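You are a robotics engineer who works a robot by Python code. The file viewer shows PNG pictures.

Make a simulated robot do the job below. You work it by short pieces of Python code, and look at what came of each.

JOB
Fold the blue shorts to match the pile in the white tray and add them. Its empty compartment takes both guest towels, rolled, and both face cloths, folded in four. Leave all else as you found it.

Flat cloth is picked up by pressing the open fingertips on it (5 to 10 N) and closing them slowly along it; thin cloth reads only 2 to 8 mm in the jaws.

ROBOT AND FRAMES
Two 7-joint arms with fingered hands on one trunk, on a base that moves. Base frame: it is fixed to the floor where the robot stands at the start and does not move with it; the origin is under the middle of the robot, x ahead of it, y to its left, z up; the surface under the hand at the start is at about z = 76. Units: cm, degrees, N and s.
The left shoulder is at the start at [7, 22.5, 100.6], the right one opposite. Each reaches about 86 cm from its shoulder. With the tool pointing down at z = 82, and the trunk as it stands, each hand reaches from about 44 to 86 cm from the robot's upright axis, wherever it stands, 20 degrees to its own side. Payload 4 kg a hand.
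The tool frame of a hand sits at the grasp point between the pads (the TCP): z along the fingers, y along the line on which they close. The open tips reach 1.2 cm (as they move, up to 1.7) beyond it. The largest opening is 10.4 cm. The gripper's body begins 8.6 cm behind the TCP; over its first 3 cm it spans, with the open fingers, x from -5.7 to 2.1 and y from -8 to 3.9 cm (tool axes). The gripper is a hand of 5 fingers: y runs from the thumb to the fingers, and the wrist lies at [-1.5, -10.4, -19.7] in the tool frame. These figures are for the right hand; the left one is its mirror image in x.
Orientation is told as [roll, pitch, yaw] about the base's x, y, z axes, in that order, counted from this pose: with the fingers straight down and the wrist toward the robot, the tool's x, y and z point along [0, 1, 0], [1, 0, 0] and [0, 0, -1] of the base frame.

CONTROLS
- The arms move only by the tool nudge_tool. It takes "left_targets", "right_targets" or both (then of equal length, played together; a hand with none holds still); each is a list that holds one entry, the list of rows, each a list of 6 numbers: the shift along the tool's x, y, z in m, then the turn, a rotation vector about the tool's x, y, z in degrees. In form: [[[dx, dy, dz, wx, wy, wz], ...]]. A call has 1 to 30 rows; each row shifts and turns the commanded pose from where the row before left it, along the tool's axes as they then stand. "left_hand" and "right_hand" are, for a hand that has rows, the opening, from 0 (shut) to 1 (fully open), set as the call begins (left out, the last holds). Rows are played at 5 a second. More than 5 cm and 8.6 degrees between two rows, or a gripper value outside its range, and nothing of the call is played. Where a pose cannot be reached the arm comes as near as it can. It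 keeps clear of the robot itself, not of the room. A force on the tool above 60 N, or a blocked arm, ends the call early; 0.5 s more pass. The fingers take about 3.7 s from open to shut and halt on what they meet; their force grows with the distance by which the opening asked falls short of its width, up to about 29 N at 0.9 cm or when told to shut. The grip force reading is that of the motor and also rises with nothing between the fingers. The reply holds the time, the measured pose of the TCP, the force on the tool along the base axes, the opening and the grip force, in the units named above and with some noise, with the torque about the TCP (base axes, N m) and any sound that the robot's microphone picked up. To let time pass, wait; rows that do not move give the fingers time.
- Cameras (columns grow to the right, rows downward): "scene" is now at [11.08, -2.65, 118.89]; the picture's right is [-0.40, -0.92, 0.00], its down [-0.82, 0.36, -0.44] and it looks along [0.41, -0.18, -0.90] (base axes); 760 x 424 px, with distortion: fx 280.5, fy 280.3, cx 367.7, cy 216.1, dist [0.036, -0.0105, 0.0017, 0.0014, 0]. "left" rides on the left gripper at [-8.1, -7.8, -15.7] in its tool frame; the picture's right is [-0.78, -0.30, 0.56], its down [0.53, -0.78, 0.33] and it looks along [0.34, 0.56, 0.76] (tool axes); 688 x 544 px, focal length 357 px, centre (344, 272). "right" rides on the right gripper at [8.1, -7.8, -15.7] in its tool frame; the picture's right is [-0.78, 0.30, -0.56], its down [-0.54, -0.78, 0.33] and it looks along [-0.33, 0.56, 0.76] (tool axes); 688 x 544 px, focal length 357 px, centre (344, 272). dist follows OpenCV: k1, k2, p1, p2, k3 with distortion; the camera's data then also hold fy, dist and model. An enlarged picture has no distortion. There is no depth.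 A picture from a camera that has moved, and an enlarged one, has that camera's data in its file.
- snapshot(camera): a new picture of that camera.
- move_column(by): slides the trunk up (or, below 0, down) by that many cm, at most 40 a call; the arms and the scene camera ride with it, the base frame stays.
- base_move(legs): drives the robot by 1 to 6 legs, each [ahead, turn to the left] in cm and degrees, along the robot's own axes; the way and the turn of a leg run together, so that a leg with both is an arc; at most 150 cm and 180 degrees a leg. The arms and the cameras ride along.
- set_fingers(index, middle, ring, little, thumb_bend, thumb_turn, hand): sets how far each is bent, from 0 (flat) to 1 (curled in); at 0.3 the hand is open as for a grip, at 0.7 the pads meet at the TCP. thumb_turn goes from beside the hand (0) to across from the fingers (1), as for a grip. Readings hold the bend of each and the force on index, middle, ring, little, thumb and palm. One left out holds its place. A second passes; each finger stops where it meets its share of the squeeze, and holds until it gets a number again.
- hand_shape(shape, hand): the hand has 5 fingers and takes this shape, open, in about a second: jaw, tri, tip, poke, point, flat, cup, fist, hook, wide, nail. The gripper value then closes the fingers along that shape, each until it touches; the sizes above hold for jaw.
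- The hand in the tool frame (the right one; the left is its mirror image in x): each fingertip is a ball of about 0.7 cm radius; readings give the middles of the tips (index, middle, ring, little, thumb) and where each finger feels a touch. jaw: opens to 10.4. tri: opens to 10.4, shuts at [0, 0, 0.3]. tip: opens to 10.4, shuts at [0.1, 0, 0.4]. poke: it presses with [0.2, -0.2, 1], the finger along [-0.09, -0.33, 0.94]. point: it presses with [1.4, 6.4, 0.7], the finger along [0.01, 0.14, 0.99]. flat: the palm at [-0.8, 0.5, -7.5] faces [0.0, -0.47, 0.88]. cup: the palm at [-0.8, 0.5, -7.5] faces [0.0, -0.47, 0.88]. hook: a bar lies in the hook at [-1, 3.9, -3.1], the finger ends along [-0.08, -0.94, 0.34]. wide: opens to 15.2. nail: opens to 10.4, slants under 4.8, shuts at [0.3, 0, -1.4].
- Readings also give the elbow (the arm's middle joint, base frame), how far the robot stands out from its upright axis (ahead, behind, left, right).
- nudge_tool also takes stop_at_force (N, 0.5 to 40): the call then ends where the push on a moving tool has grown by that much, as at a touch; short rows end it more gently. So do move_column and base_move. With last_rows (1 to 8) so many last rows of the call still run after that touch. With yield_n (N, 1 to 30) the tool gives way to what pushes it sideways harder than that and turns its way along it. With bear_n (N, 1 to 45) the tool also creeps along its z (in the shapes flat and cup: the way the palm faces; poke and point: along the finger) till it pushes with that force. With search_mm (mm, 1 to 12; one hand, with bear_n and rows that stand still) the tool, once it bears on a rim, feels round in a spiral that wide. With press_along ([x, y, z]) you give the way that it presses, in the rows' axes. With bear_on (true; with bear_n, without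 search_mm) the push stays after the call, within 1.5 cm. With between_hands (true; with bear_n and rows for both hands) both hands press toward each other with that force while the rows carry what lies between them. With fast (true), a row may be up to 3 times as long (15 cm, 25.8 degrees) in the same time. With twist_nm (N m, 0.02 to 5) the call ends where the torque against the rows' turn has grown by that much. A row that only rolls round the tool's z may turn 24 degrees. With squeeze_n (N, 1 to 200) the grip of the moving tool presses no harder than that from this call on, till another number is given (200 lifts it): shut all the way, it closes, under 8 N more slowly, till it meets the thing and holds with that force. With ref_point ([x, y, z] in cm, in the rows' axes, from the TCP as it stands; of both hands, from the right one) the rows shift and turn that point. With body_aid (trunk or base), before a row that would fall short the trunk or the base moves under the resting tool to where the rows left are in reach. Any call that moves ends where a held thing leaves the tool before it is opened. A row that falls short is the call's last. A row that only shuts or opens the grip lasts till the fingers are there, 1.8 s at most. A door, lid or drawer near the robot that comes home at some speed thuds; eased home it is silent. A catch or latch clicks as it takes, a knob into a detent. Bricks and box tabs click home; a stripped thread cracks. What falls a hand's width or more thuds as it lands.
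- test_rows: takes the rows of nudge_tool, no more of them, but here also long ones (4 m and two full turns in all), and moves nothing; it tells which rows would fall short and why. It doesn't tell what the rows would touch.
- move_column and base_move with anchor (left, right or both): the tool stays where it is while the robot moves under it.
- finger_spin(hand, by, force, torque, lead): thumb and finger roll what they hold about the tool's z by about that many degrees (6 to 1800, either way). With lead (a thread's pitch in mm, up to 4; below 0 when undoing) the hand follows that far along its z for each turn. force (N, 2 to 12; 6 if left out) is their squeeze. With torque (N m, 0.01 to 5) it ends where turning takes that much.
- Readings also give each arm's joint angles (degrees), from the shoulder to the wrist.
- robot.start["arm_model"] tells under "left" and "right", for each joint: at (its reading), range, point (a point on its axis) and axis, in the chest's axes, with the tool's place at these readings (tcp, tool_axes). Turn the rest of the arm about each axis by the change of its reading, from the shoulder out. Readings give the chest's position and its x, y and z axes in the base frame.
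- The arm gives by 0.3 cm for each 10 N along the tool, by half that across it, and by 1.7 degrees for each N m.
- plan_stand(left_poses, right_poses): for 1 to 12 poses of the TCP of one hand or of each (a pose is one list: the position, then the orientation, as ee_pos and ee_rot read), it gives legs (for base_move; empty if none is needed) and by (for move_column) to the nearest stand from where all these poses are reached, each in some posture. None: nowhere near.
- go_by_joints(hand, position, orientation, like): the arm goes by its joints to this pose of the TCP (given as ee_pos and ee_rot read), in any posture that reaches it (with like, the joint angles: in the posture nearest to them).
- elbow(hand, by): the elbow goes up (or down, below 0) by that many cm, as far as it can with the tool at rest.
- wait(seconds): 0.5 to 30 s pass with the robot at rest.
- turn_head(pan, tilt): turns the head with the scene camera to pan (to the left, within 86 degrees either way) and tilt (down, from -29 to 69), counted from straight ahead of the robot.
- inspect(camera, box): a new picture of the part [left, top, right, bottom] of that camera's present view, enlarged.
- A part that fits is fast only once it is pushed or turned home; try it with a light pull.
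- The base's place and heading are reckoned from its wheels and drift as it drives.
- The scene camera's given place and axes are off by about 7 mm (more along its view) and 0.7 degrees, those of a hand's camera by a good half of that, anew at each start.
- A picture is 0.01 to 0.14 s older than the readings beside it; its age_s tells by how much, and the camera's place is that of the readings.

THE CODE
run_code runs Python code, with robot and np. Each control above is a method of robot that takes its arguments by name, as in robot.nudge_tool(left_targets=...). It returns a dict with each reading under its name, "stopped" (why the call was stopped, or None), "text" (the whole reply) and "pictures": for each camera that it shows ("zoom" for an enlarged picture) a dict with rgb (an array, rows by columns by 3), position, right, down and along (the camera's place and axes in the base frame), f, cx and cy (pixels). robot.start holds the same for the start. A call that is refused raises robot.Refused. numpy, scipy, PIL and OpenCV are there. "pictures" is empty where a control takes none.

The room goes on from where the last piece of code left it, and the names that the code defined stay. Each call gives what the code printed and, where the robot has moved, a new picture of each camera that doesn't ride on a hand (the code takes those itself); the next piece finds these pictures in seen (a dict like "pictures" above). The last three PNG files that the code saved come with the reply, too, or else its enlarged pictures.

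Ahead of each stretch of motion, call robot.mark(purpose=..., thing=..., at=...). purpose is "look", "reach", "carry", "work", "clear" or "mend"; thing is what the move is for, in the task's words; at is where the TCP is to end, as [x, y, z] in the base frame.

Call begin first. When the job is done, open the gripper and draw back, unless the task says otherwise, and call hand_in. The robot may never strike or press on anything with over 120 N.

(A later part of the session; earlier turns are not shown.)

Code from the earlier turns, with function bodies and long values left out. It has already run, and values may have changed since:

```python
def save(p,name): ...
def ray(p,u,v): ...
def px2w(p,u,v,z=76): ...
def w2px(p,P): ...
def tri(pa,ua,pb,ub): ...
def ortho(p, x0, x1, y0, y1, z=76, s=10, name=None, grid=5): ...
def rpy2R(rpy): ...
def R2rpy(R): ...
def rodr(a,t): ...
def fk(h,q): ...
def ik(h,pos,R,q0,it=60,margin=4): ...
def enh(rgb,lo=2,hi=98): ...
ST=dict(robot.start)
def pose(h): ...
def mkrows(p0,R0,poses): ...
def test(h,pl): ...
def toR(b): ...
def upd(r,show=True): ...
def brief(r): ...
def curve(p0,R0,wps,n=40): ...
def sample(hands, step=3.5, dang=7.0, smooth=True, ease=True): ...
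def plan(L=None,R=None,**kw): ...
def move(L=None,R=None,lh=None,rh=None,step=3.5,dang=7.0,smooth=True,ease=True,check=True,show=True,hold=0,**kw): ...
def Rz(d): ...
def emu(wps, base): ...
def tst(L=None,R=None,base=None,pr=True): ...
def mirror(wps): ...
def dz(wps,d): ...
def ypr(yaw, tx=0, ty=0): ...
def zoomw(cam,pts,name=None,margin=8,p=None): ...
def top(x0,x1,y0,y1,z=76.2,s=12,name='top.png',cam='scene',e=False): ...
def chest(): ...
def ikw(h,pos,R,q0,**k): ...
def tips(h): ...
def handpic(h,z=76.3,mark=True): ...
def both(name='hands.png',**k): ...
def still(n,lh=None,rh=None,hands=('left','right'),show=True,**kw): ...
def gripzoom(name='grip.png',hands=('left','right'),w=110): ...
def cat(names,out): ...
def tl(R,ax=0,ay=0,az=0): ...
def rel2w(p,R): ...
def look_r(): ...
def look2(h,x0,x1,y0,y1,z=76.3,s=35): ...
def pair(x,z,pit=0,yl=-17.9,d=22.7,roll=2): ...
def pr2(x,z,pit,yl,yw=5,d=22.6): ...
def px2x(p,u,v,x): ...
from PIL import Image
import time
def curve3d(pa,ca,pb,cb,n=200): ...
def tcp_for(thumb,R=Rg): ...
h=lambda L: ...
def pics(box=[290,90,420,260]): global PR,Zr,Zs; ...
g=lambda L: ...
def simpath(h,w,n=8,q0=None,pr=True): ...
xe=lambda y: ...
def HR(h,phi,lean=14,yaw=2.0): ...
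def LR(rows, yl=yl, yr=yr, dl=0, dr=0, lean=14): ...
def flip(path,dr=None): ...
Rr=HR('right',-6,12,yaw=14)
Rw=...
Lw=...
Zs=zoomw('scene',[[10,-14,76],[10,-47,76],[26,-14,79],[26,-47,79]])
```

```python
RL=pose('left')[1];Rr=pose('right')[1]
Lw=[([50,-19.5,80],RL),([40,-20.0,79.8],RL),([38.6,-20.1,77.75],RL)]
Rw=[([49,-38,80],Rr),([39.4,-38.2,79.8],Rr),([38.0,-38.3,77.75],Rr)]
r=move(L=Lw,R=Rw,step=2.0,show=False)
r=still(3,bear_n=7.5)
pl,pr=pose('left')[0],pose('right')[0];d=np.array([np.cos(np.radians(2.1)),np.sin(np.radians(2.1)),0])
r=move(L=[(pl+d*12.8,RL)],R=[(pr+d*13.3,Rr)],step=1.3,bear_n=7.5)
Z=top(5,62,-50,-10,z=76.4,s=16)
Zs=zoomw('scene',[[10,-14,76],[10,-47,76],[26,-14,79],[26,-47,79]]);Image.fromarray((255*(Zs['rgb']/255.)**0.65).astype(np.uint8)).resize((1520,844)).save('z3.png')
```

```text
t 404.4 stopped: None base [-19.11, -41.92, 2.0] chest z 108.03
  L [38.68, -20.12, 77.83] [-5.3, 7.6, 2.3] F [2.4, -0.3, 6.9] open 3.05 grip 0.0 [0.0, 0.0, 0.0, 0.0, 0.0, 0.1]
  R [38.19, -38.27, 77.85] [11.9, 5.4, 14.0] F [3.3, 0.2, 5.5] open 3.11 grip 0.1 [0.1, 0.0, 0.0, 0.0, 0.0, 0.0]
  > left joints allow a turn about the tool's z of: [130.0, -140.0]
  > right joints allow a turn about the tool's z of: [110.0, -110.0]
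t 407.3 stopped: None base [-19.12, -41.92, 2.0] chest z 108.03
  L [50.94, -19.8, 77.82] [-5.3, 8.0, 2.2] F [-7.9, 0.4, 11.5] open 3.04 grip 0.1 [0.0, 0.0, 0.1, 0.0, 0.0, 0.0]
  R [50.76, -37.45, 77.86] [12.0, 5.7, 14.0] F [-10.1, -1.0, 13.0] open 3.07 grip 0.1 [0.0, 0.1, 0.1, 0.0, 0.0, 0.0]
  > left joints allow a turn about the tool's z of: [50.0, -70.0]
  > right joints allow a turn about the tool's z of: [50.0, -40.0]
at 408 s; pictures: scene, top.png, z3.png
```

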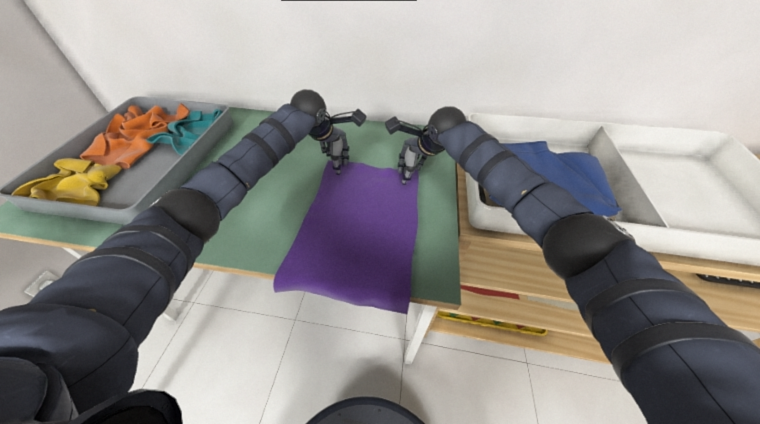

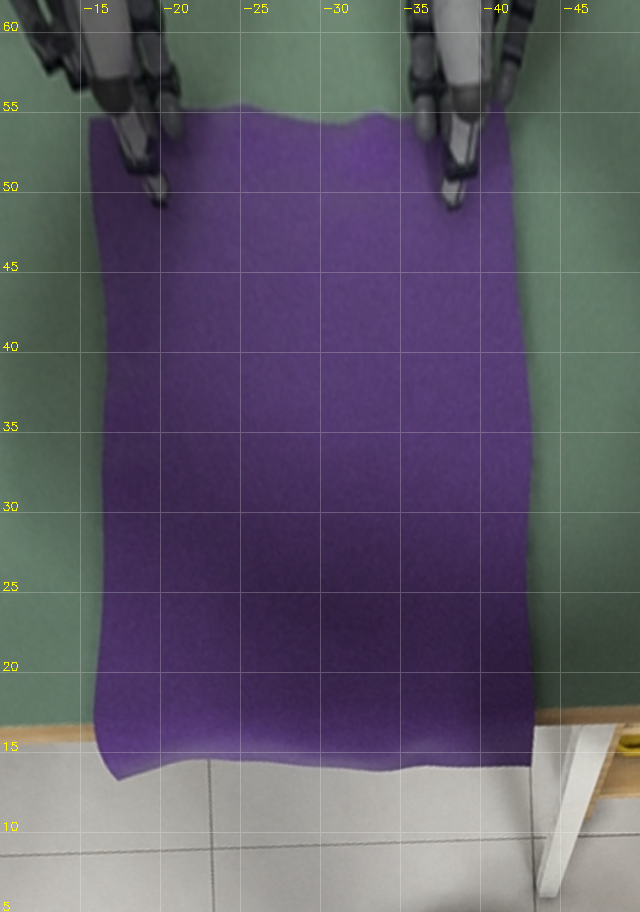

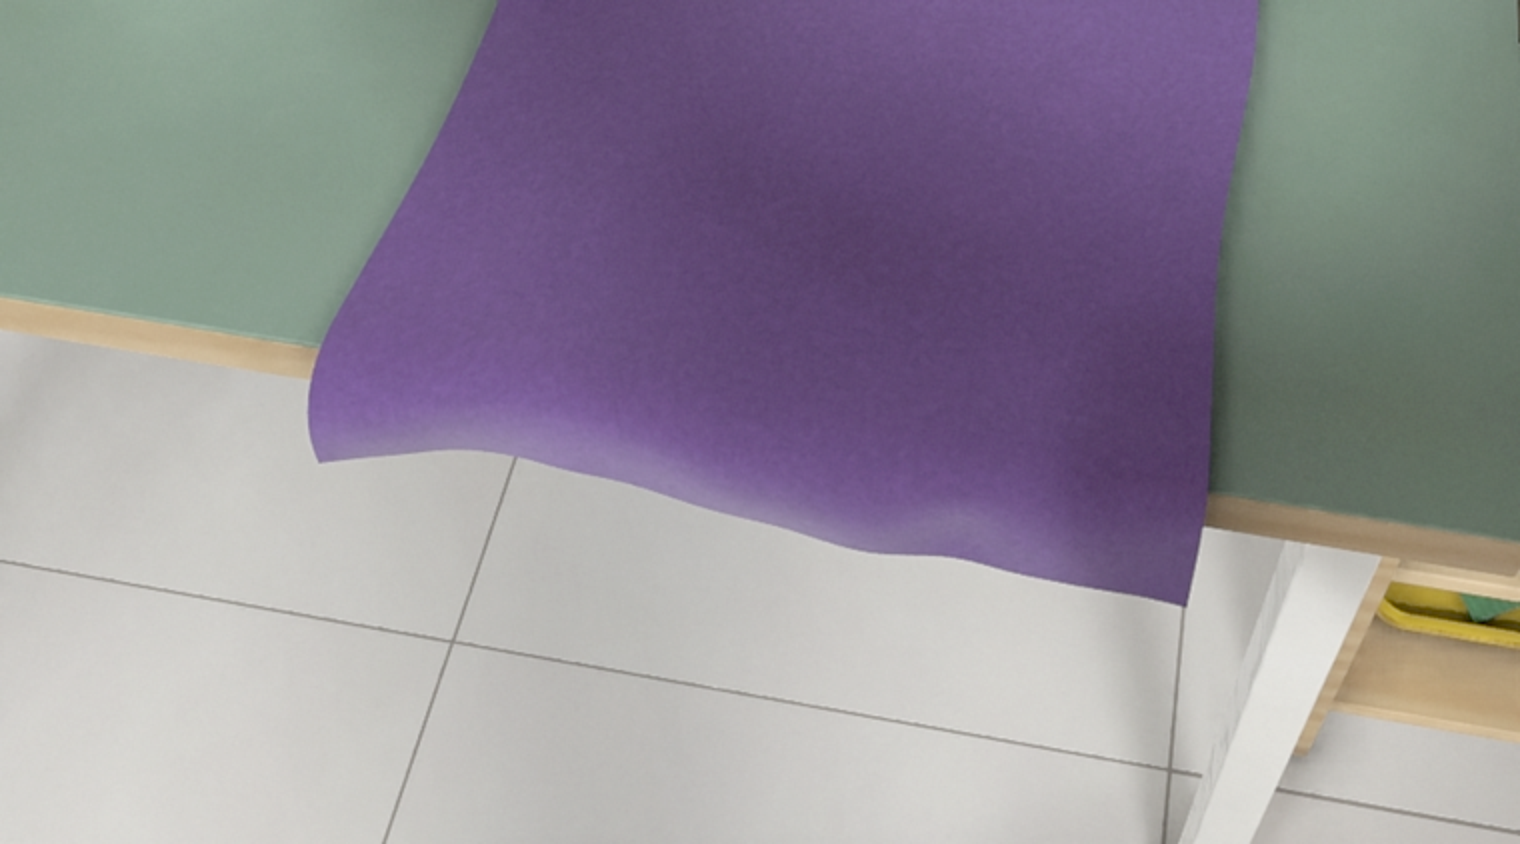

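```python
yl,yr=-21.8,-37.2
robot.mark(purpose='reach',thing='near edge of the purple guest towel',at=[xe(yr)-2.5,yr,76.5])
r=move(L=[([49.5,-19.9,80.5],RL),([37,-20.8,85],HR('left',12,10))],R=[([49.3,-37.5,80.5],Rr),([37,-37.2,85],HR('right',12,12))],step=2.8,show=False)
upd(robot.base_move(legs=[[-14,0]]),False)
upd(robot.hand_shape(shape='jaw',hand='left'))
r=move(**LR([(-3,83,40),(-7.5,78,62),(-6.0,75.0,70)],yl,yr),lh=0.5,rh=0.5,step=2.4,dang=8)
print(tips('left')[[0,4]].round(1),tips('right')[[0,4]].round(1),ST['left_joint angles'],ST['right_joint angles'])
Z=top(5,62,-50,-10,z=76.4,s=14)
PL,PR=both(mark=False)
```

```text
t 412.4 stopped: None base [-33.41, -42.15, 1.7] chest z 108.17
  L [23.55, -21.07, 84.38] [-10.0, -11.3, 1.9] F [-0.8, -1.7, 2.3] open 9.82 grip 0.0 [0.1, 0.0, 0.1, 0.0, 0.0, 0.0]
  R [23.7, -37.72, 84.22] [12.2, -11.0, 2.2] F [0.3, -1.3, 0.3] open 3.23 grip 0.1 [0.0, 0.1, 0.0, 0.1, 0.1, 0.0]
t 415.0 stopped: None base [-33.41, -42.15, 1.7] chest z 108.08
  L [10.81, -21.82, 74.98] [-13.6, -70.3, 1.7] F [-0.5, -3.2, 2.7] open 5.15 grip 0.1 [0.0, 0.1, 0.0, 0.0, 0.0, 0.1]
  R [11.28, -37.2, 74.96] [14.1, -70.3, 2.1] F [-0.8, 0.3, 2.5] open 5.08 grip 0.1 [0.1, 0.0, 0.1, 0.1, 0.1, 0.0]
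  > left joints allow a turn about the tool's z of: [250.0, -140.0]
  > right joints allow a turn about the tool's z of: [110.0, -170.0]
[[ 12.2 -22.5  78. ]
 [  9.9 -21.9  71.7]] [[ 12.7 -36.5  78. ]
 [ 10.4 -37.2  71.6]] [-17.8, 40.5, -33.0, 109.7, -118.9, -45.6, 145.6] [37.6, 19.4, -106.5, 98.8, -75.9, -90.9, 113.4]
at 415 s; pictures: scene, top.png, hands.png
```

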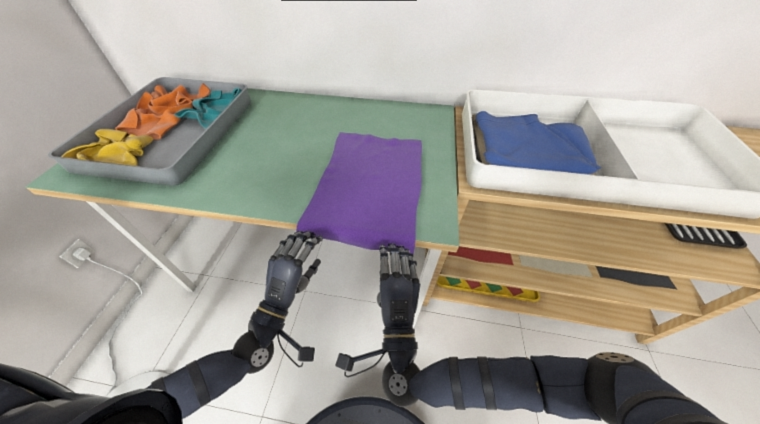

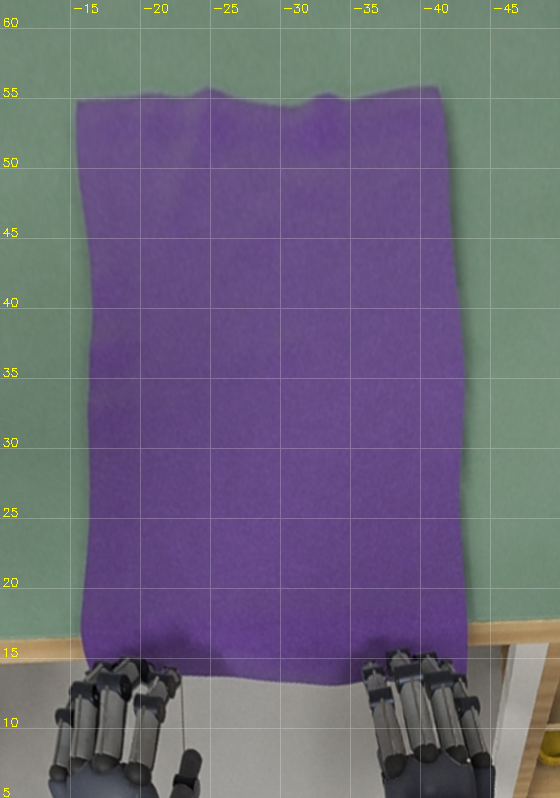

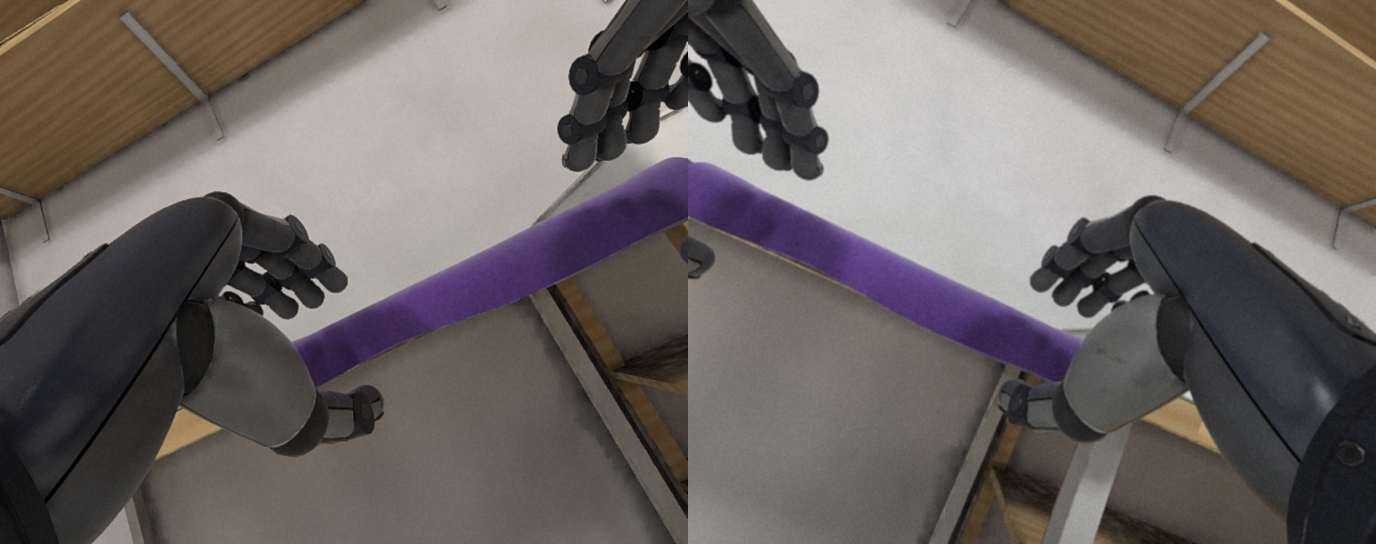

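```python
S=robot.snapshot(camera='scene')['pictures']['scene']
Zs=zoomw('scene',[[10,-12,76],[10,-54,76],[22,-12,79],[22,-54,79]]);Image.fromarray((255*(Zs['rgb']/255.)**0.65).astype(np.uint8)).resize((1520,844)).save('z3.png')
print(PL['position'],PR['position'])
def on_line(P,uv,ys):
    pass
# edge in hand cams, intersect with x planes
for P,us in ((PL,[(320,385),(400,347),(470,320),(545,288),(620,256),(688,220)]),(PR,[(2,222),(80,255),(160,287),(240,330),(300,358),(370,380)])):
    for u in us: print([px2x(P,*u,x).round(1).tolist() for x in (14.0,15.0)])
for y in (-25,-30,-35):
    for x in (13.3,13.8): print(y,x,w2px(Zs,[x,y,76.4]).round(0)*2)
```

```text
[ -7.84 -26.55  73.41] [ -7.71 -33.86  73.39]
[[14.0, -18.2, 73.3], [15.0, -17.8, 73.3]]
[[14.0, -23.8, 73.4], [15.0, -23.7, 73.4]]
[[14.0, -28.1, 73.2], [15.0, -28.2, 73.1]]
[[14.0, -32.5, 73.1], [15.0, -32.7, 73.1]]
[[14.0, -36.5, 73.0], [15.0, -37.0, 73.0]]
[[14.0, -40.1, 73.2], [15.0, -40.8, 73.2]]
[[14.0, -18.1, 73.2], [15.0, -17.4, 73.2]]
[[14.0, -22.4, 73.3], [15.0, -21.9, 73.3]]
[[14.0, -26.9, 73.5], [15.0, -26.6, 73.5]]
[[14.0, -32.0, 73.1], [15.0, -31.9, 73.1]]
[[14.0, -35.9, 73.1], [15.0, -36.0, 73.0]]
[[14.0, -40.3, 73.6], [15.0, -40.6, 73.6]]
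-25 13.3 [492. 444.]
-25 13.8 [496. 432.]
-30 13.3 [648. 472.]
-30 13.8 [652. 458.]
-35 13.3 [806. 500.]
-35 13.8 [810. 486.]
at 415 s; pictures: z3.png
```

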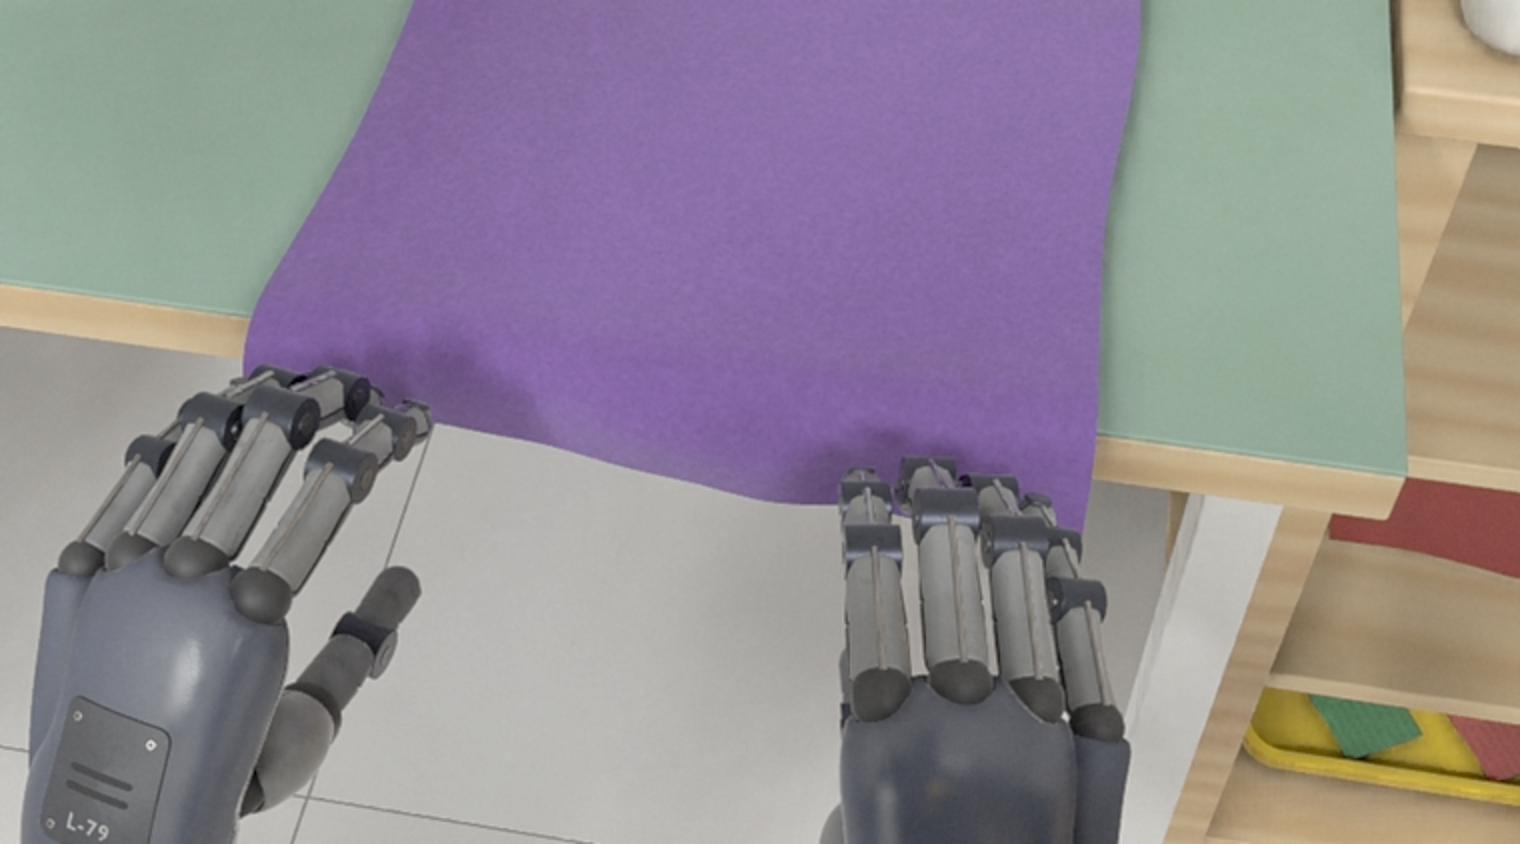

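```python
xe=lambda y:16.88-0.033*(y+30)
yl,yr=-19.0,-37.8
r=move(**LR([(-2.5,75.2,70),(0.0,75.45,70),(0.03,76.3,70)],yl,yr),step=1.0,show=False)
print(tips('left')[[0,4]].round(1),tips('right')[[0,4]].round(1),ST['left_ft_force'],ST['right_ft_force'],ST['left_finger forces'],ST['right_finger forces'])
gripzoom('h0.png',w=130)
r=move(**LR([(-1.5,76.3,70),(-2.8,76.5,70)],yl,yr),lh=0,rh=0,step=0.33,ease=False,squeeze_n=10,hold=2)
print(ST['left_fingertips'],ST['right_fingertips'])
gripzoom('h1.png',w=130);cat(['h0.png'],'h0b.png') if False else None
Zs=zoomw('scene',[[10,-12,76],[10,-48,76],[22,-12,79],[22,-48,79]]);Image.fromarray((255*(Zs['rgb']/255.)**0.65).astype(np.uint8)).resize((1520,844)).save('z3.png')
```

```text
[[ 17.9 -19.6  79.3]
 [ 15.5 -19.1  73. ]] [[ 18.6 -37.   79.3]
 [ 16.3 -37.7  73. ]] [0.7, -1.5, 2.1] [0.8, 0.6, 0.3] [0.0, 0.0, 0.0, 0.0, 0.1, 0.0] [0.1, 0.0, 0.0, 0.1, 0.1, 0.0]
t 419.9 stopped: None base [-33.41, -42.15, 1.7] chest z 108.15
  L [13.77, -19.06, 76.54] [-13.9, -69.8, 2.0] F [0.6, -3.3, 3.6] open 0.0 grip 10.1 [0.0, 0.0, 0.0, 0.1, 0.0, 0.0]
  R [14.37, -37.82, 76.37] [13.8, -70.1, 2.4] F [-0.3, 2.4, 1.5] open 0.0 grip 9.9 [0.1, 0.1, 0.1, 0.0, 0.0, 0.1]
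  > left joints allow a turn about the tool's z of: [100.0, -150.0]
  > right joints allow a turn about the tool's z of: [120.0, -180.0]
[[-0.73, 0.43, 0.38], [1.12, 0.36, 0.5], [2.83, -0.02, 0.01], [4.23, 0.17, -1.2], [0.11, -1.29, 0.46]] [[0.55, 0.34, 0.37], [-1.14, 0.38, 0.32], [-2.64, -0.03, -0.04], [-4.3, 0.33, -1.13], [0.0, -1.27, 0.4]]
at 420 s; pictures: scene, h0.png, h1.png, z3.png
```

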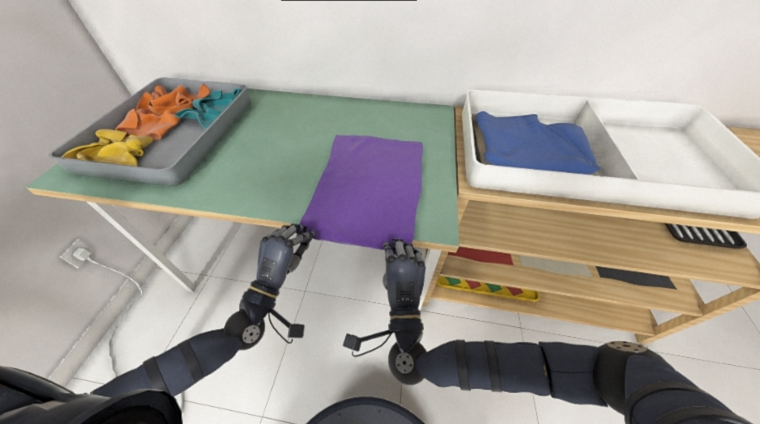

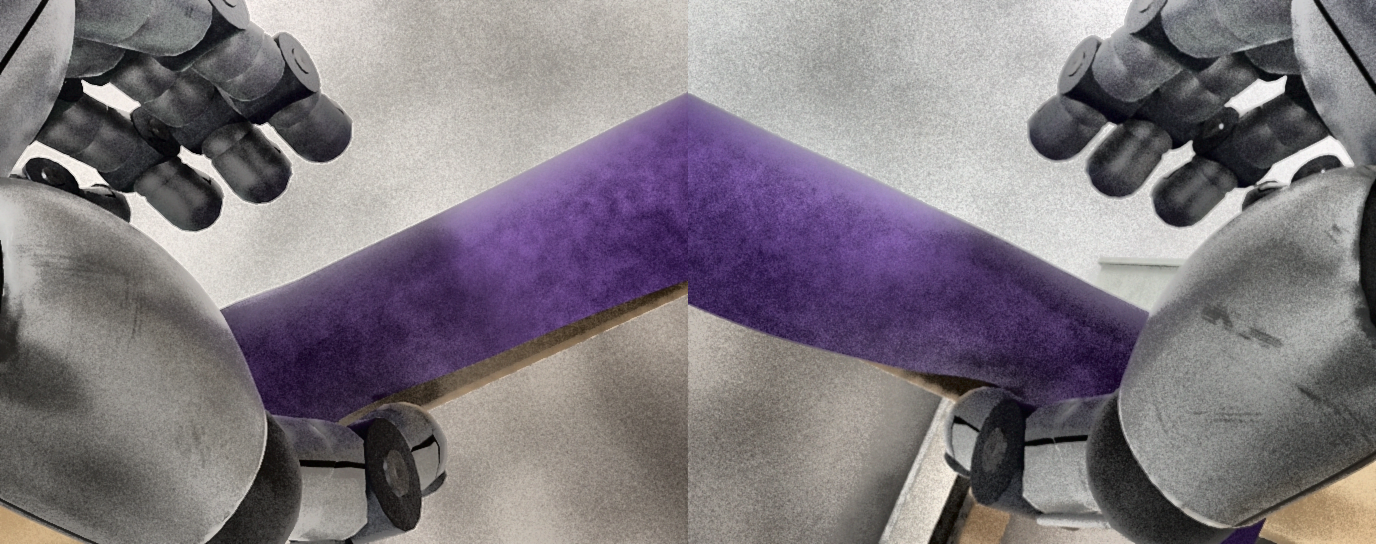

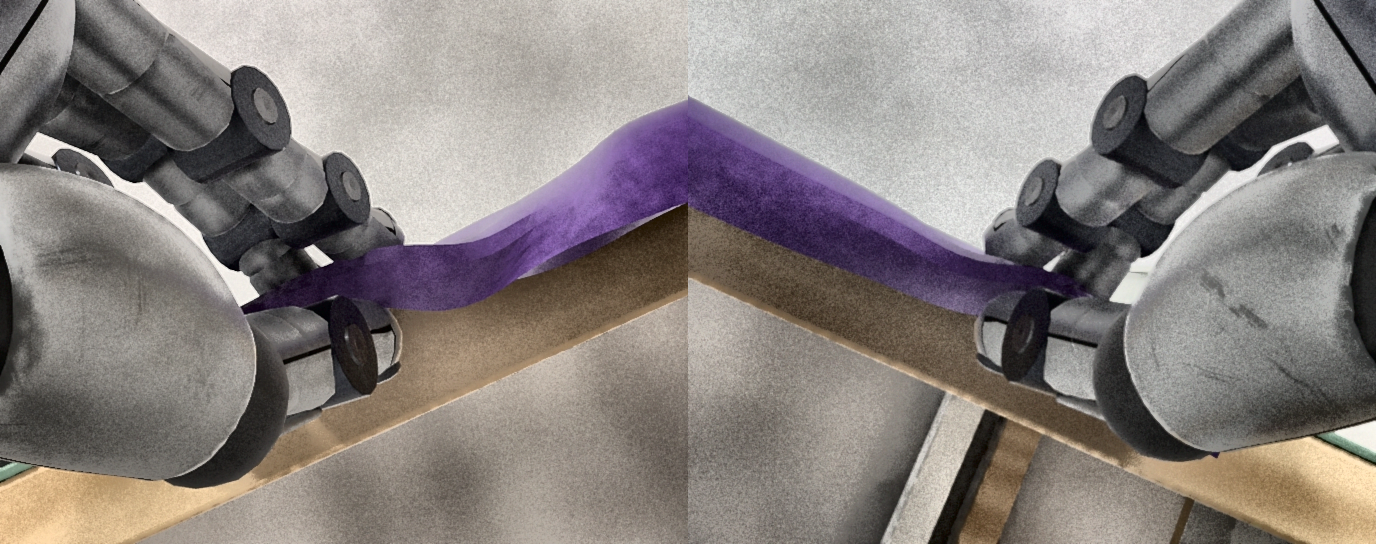

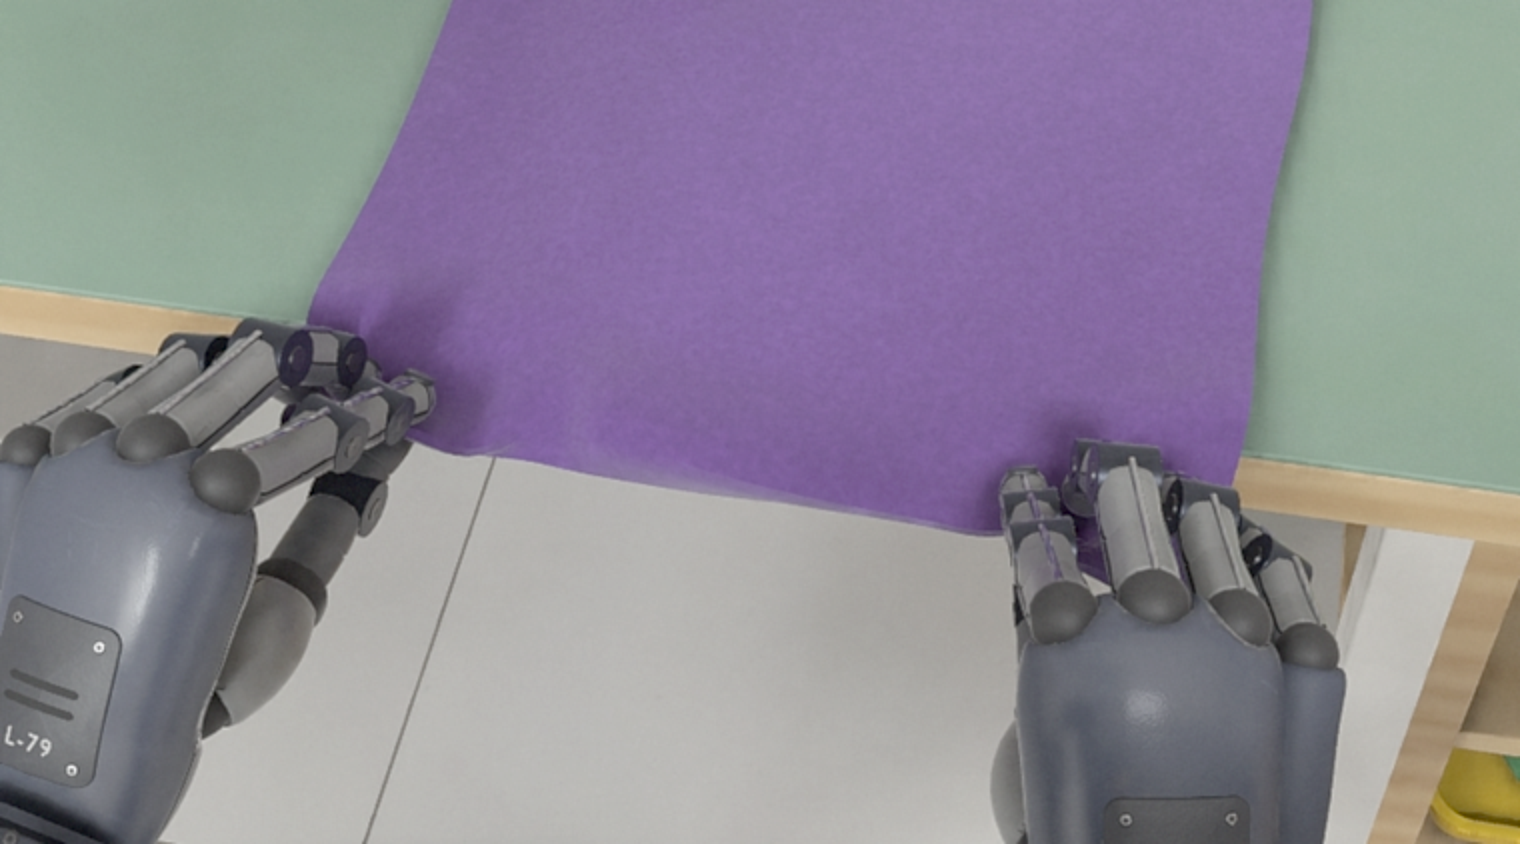

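```python
def via(pts,off,lean=14,yl_=None,yr_=None,dl=0,dr=0):
    # pts: (x rel. edge, z, phi) of a point that lies at tool (0,off[0],off[1])
    out={'L':[],'R':[]}
    for i,(x,z,p) in enumerate(pts):
        ln=lean[i] if hasattr(lean,'__len__') else lean
        o=off[i] if hasattr(off[0],'__len__') else off
        for k,h,y,d in (('L','left',yl_ or yl,dl),('R','right',yr_ or yr,dr)):
            R=HR(h,p,ln);out[k].append((np.array([xe(y)+x+d,y,z])-R@np.array([0,o[0],o[1]]),R))
    return out
print([px2w(Zs,u/2,v/2,76).round(1).tolist() for u,v in [(430,445),(1000,535)]],xe(yl),xe(yr))
Z=top(5,62,-50,-10,z=76.4,s=10,name='t0.png')
robot.mark(purpose='work',thing='start the roll of the purple guest towel',at=[xe(yr)+0.3,yr,78.4])
r=move(**via([(-4.35,77.1,55),(-3.6,78.9,24),(-1.9,79.5,-12),(-0.3,78.4,-42)],(-0.45,0.4),lean=[13,11,9,8]),step=1.1,dang=6.5)
gripzoom('h0.png',w=170)
r=move(**via([(1.8,77.95,-30),(3.3,77.7,-10)],[(1.2,0.4),(1.55,0.4)],lean=8),lh=0.15,rh=0.15,squeeze_n=200,step=0.6,dang=5)
Z=top(8,58,-50,-10,z=76.8,s=16)
gripzoom('h1.png',w=170)
```

```text
[[13.6, -21.0, 76.0], [13.9, -36.9, 76.0]] 16.517 17.1374
t 424.1 stopped: None base [-33.41, -42.15, 1.7] chest z 108.16
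  L [16.77, -18.93, 78.45] [-8.3, 41.8, 1.5] F [3.2, -0.6, 4.9] open 0.0 grip 10.3 [0.0, 0.1, 0.1, 0.1, 0.0, 0.0]
  R [17.35, -37.79, 78.53] [8.3, 42.0, 2.1] F [0.8, 0.6, -0.1] open 0.0 grip 9.6 [0.0, 0.0, 0.0, 0.0, 0.0, 0.0]
  > left joints allow a turn about the tool's z of: [100.0, -100.0]
  > right joints allow a turn about the tool's z of: [70.0, -110.0]
t 427.9 stopped: None base [-33.41, -42.15, 1.7] chest z 108.16
  L [18.35, -19.0, 78.32] [-8.1, 9.9, 2.0] F [1.2, 0.1, 4.6] open 1.54 grip 0.1 [0.1, 0.0, 0.1, 0.0, 0.1, 0.1]
  R [19.05, -37.95, 78.27] [7.9, 9.9, 1.8] F [-0.2, -1.1, -0.1] open 1.63 grip 0.0 [0.1, 0.0, 0.0, 0.0, 0.0, 0.0]
  > left joints allow a turn about the tool's z of: [200.0, -130.0]
  > right joints allow a turn about the tool's z of: [130.0, -160.0]
at 428 s; pictures: scene, h0.png, top.png, h1.png
```

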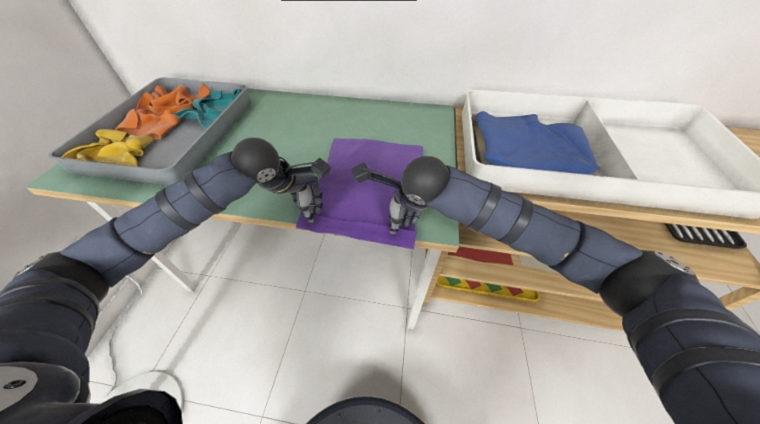

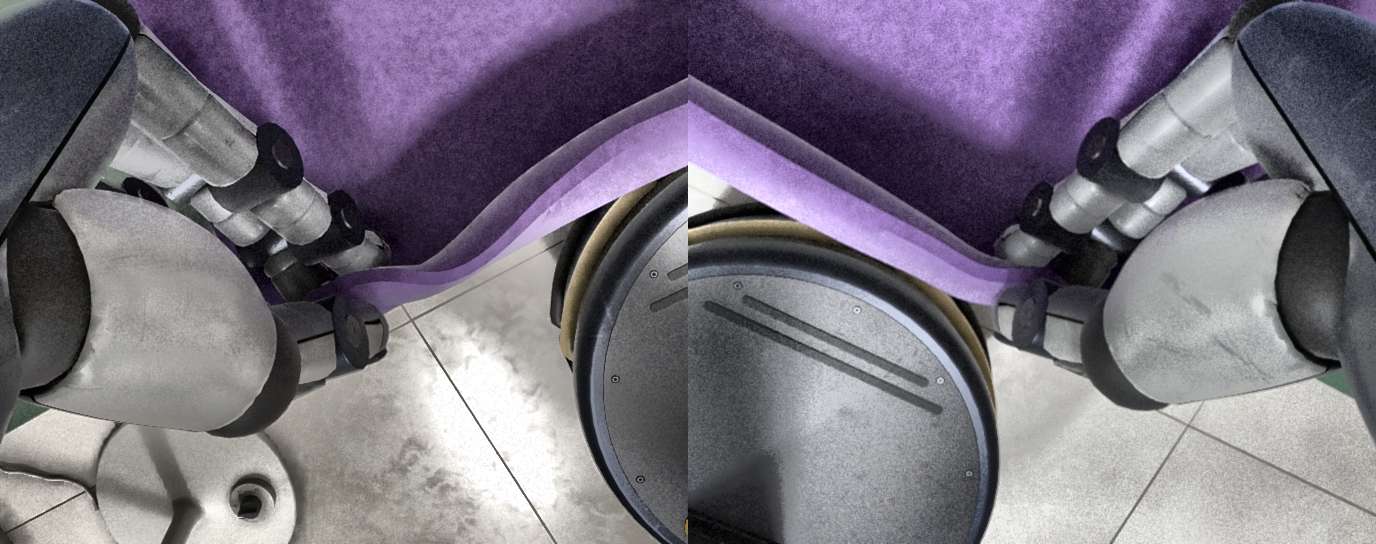

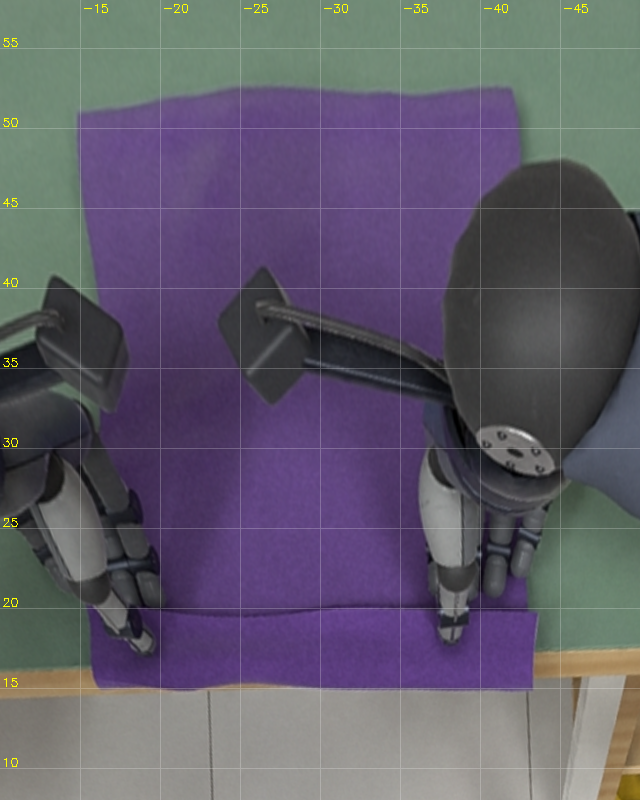

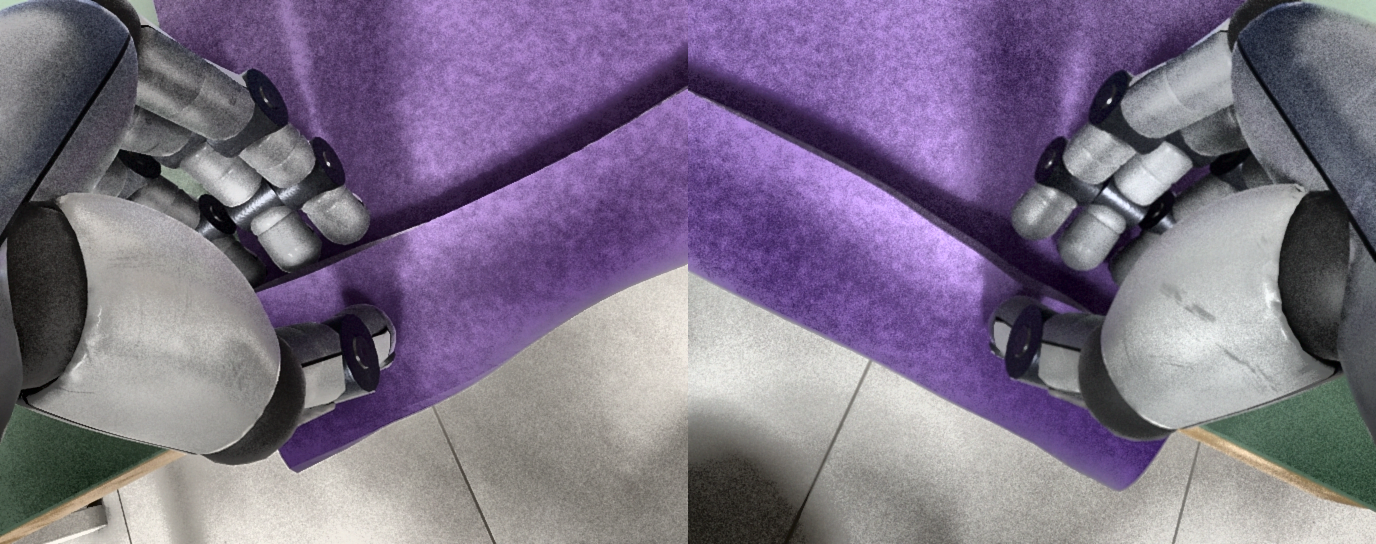

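```python
yl,yr=-21.0,-37.3
robot.mark(purpose='reach',thing='fold of the purple guest towel',at=[xe(yr)-0.6,yr,77.3])
W=LR([(1.9,81.0,-6),(-2.0,82.5,26),(-5.3,80,55),(-4.2,77.4,65),(-0.1,77.2,66)],yl,yr)
W['L'][0]=([xe(-19)+1.9,-19.2,81],HR('left',-6,9));W['R'][0]=([xe(yr)+1.9,-37.8,81],HR('right',-6,9))
r=move(**W,lh=0.42,rh=0.42,step=1.7,dang=8)
print(tips('left')[[0,4]].round(1),tips('right')[[0,4]].round(1))
gripzoom('h0.png',w=150)
Z=top(8,58,-50,-10,z=76.8,s=14)
```

```text
t 431.6 stopped: None base [-33.41, -42.15, 1.7] chest z 108.14
  L [16.44, -21.04, 77.15] [-13.8, -65.7, 1.9] F [-1.6, -4.7, 1.7] open 4.12 grip 0.1 [0.1, 0.1, 0.1, 0.0, 0.0, 0.0]
  R [17.06, -37.33, 77.24] [14.0, -66.0, 2.2] F [-0.4, 0.7, 1.1] open 4.19 grip 0.1 [0.0, 0.0, 0.0, 0.1, 0.1, 0.0]
  > left joints allow a turn about the tool's z of: [270.0, -110.0]
  > right joints allow a turn about the tool's z of: [120.0, -190.0]
[[ 17.8 -21.7  79.5]
 [ 15.5 -21.2  74.3]] [[ 18.5 -36.7  79.8]
 [ 16.  -37.2  74.4]]
at 432 s; pictures: scene, h0.png, top.png
```

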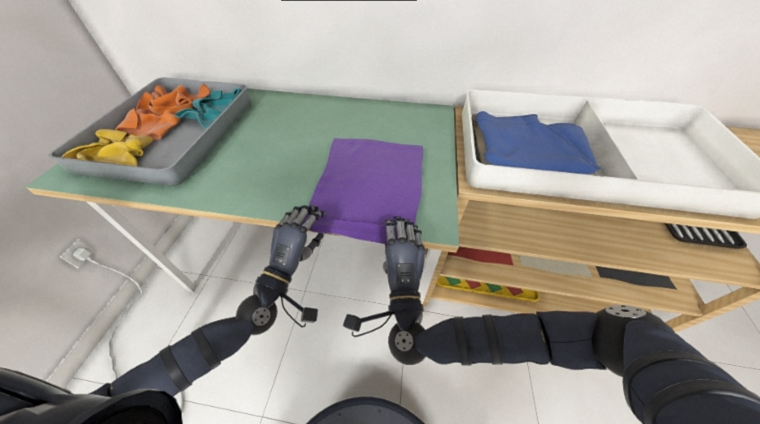

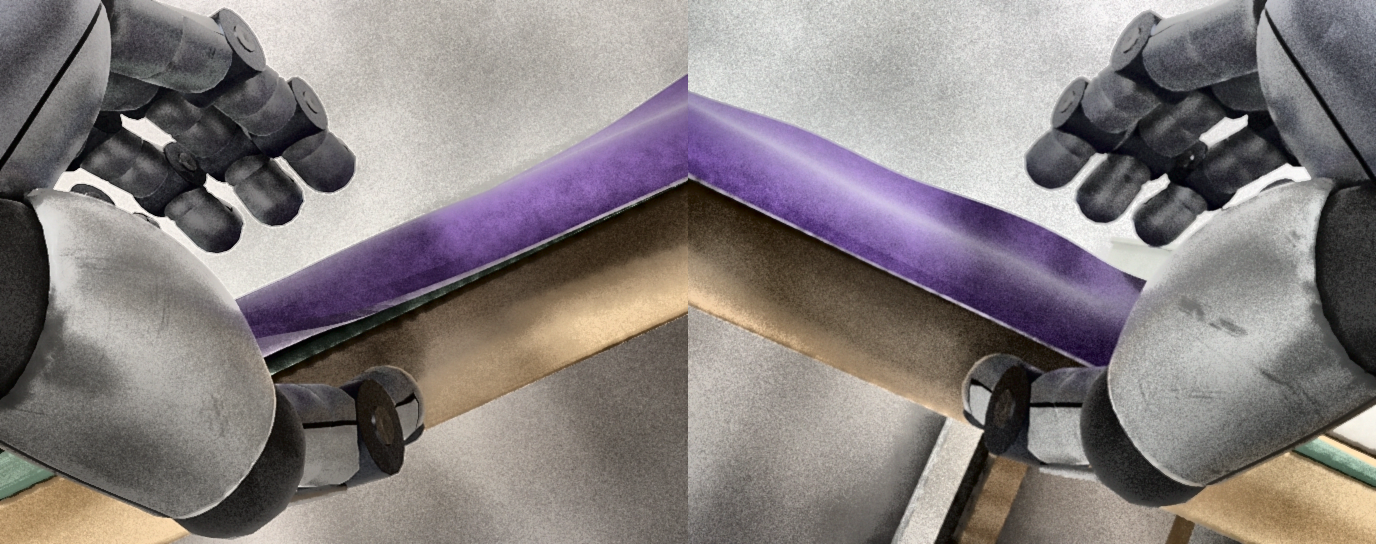

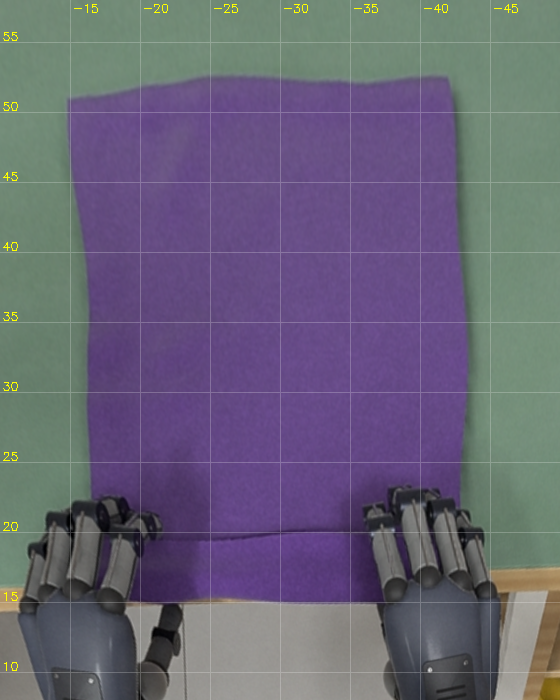

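```python
r=move(**LR([(-0.55,77.5,66)],yl,yr),rh=0.0,lh=0.0,step=0.075,ease=False,squeeze_n=10,hold=2)
print(ST['left_fingertips'],ST['right_fingertips'])
gripzoom('h0.png',w=150)
robot.mark(purpose='work',thing='roll the purple guest towel',at=[xe(yr)+7.5,yr,78.4])
r=move(**via([(0.6,79.3,40),(3.2,80.4,6),(5.8,79.8,-22),(7.1,78.5,-42)],(-0.5,0.4),lean=[13,12,11,11]),step=1.1,dang=6.5)
gripzoom('h1.png',w=170)
Z=top(8,58,-50,-10,z=77,s=16)
```

```text
t 436.1 stopped: None base [-33.41, -42.15, 1.7] chest z 108.14
  L [16.16, -20.99, 77.53] [-13.2, -66.5, 1.3] F [1.3, -4.5, 5.6] open 0.0 grip 9.8 [0.0, 0.1, 0.0, 0.0, 0.1, 0.0]
  R [16.55, -37.35, 77.47] [13.9, -66.0, 2.3] F [2.2, 1.0, 3.1] open 0.0 grip 10.1 [0.0, 0.0, 0.0, 0.0, 0.1, 0.1]
  > left joints allow a turn about the tool's z of: [270.0, -110.0]
  > right joints allow a turn about the tool's z of: [120.0, -180.0]
[[-0.96, 0.34, 0.45], [1.06, 0.41, 0.57], [2.78, 0.11, -0.03], [4.33, 0.19, -1.2], [-0.09, -1.26, 0.36]] [[0.75, 0.47, 0.48], [-0.98, 0.56, 0.65], [-2.76, 0.13, 0.17], [-4.16, 0.1, -1.23], [0.05, -1.06, 0.4]]
t 440.2 stopped: None base [-33.41, -42.15, 1.7] chest z 108.15
  L [24.3, -20.88, 78.43] [-11.5, 42.0, 1.7] F [2.6, 0.5, 4.7] open 0.0 grip 4.4 [0.1, 0.0, 0.0, 0.1, 0.0, 0.1]
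  R [24.76, -37.35, 78.48] [11.2, 41.8, 2.0] F [0.4, -0.3, -0.3] open 0.0 grip 9.5 [0.1, 0.0, 0.0, 0.0, 0.0, 0.0]
  > left joints allow a turn about the tool's z of: [70.0, -70.0]
  > right joints allow a turn about the tool's z of: [30.0, -70.0]
at 440 s; pictures: scene, h0.png, h1.png, top.png
```

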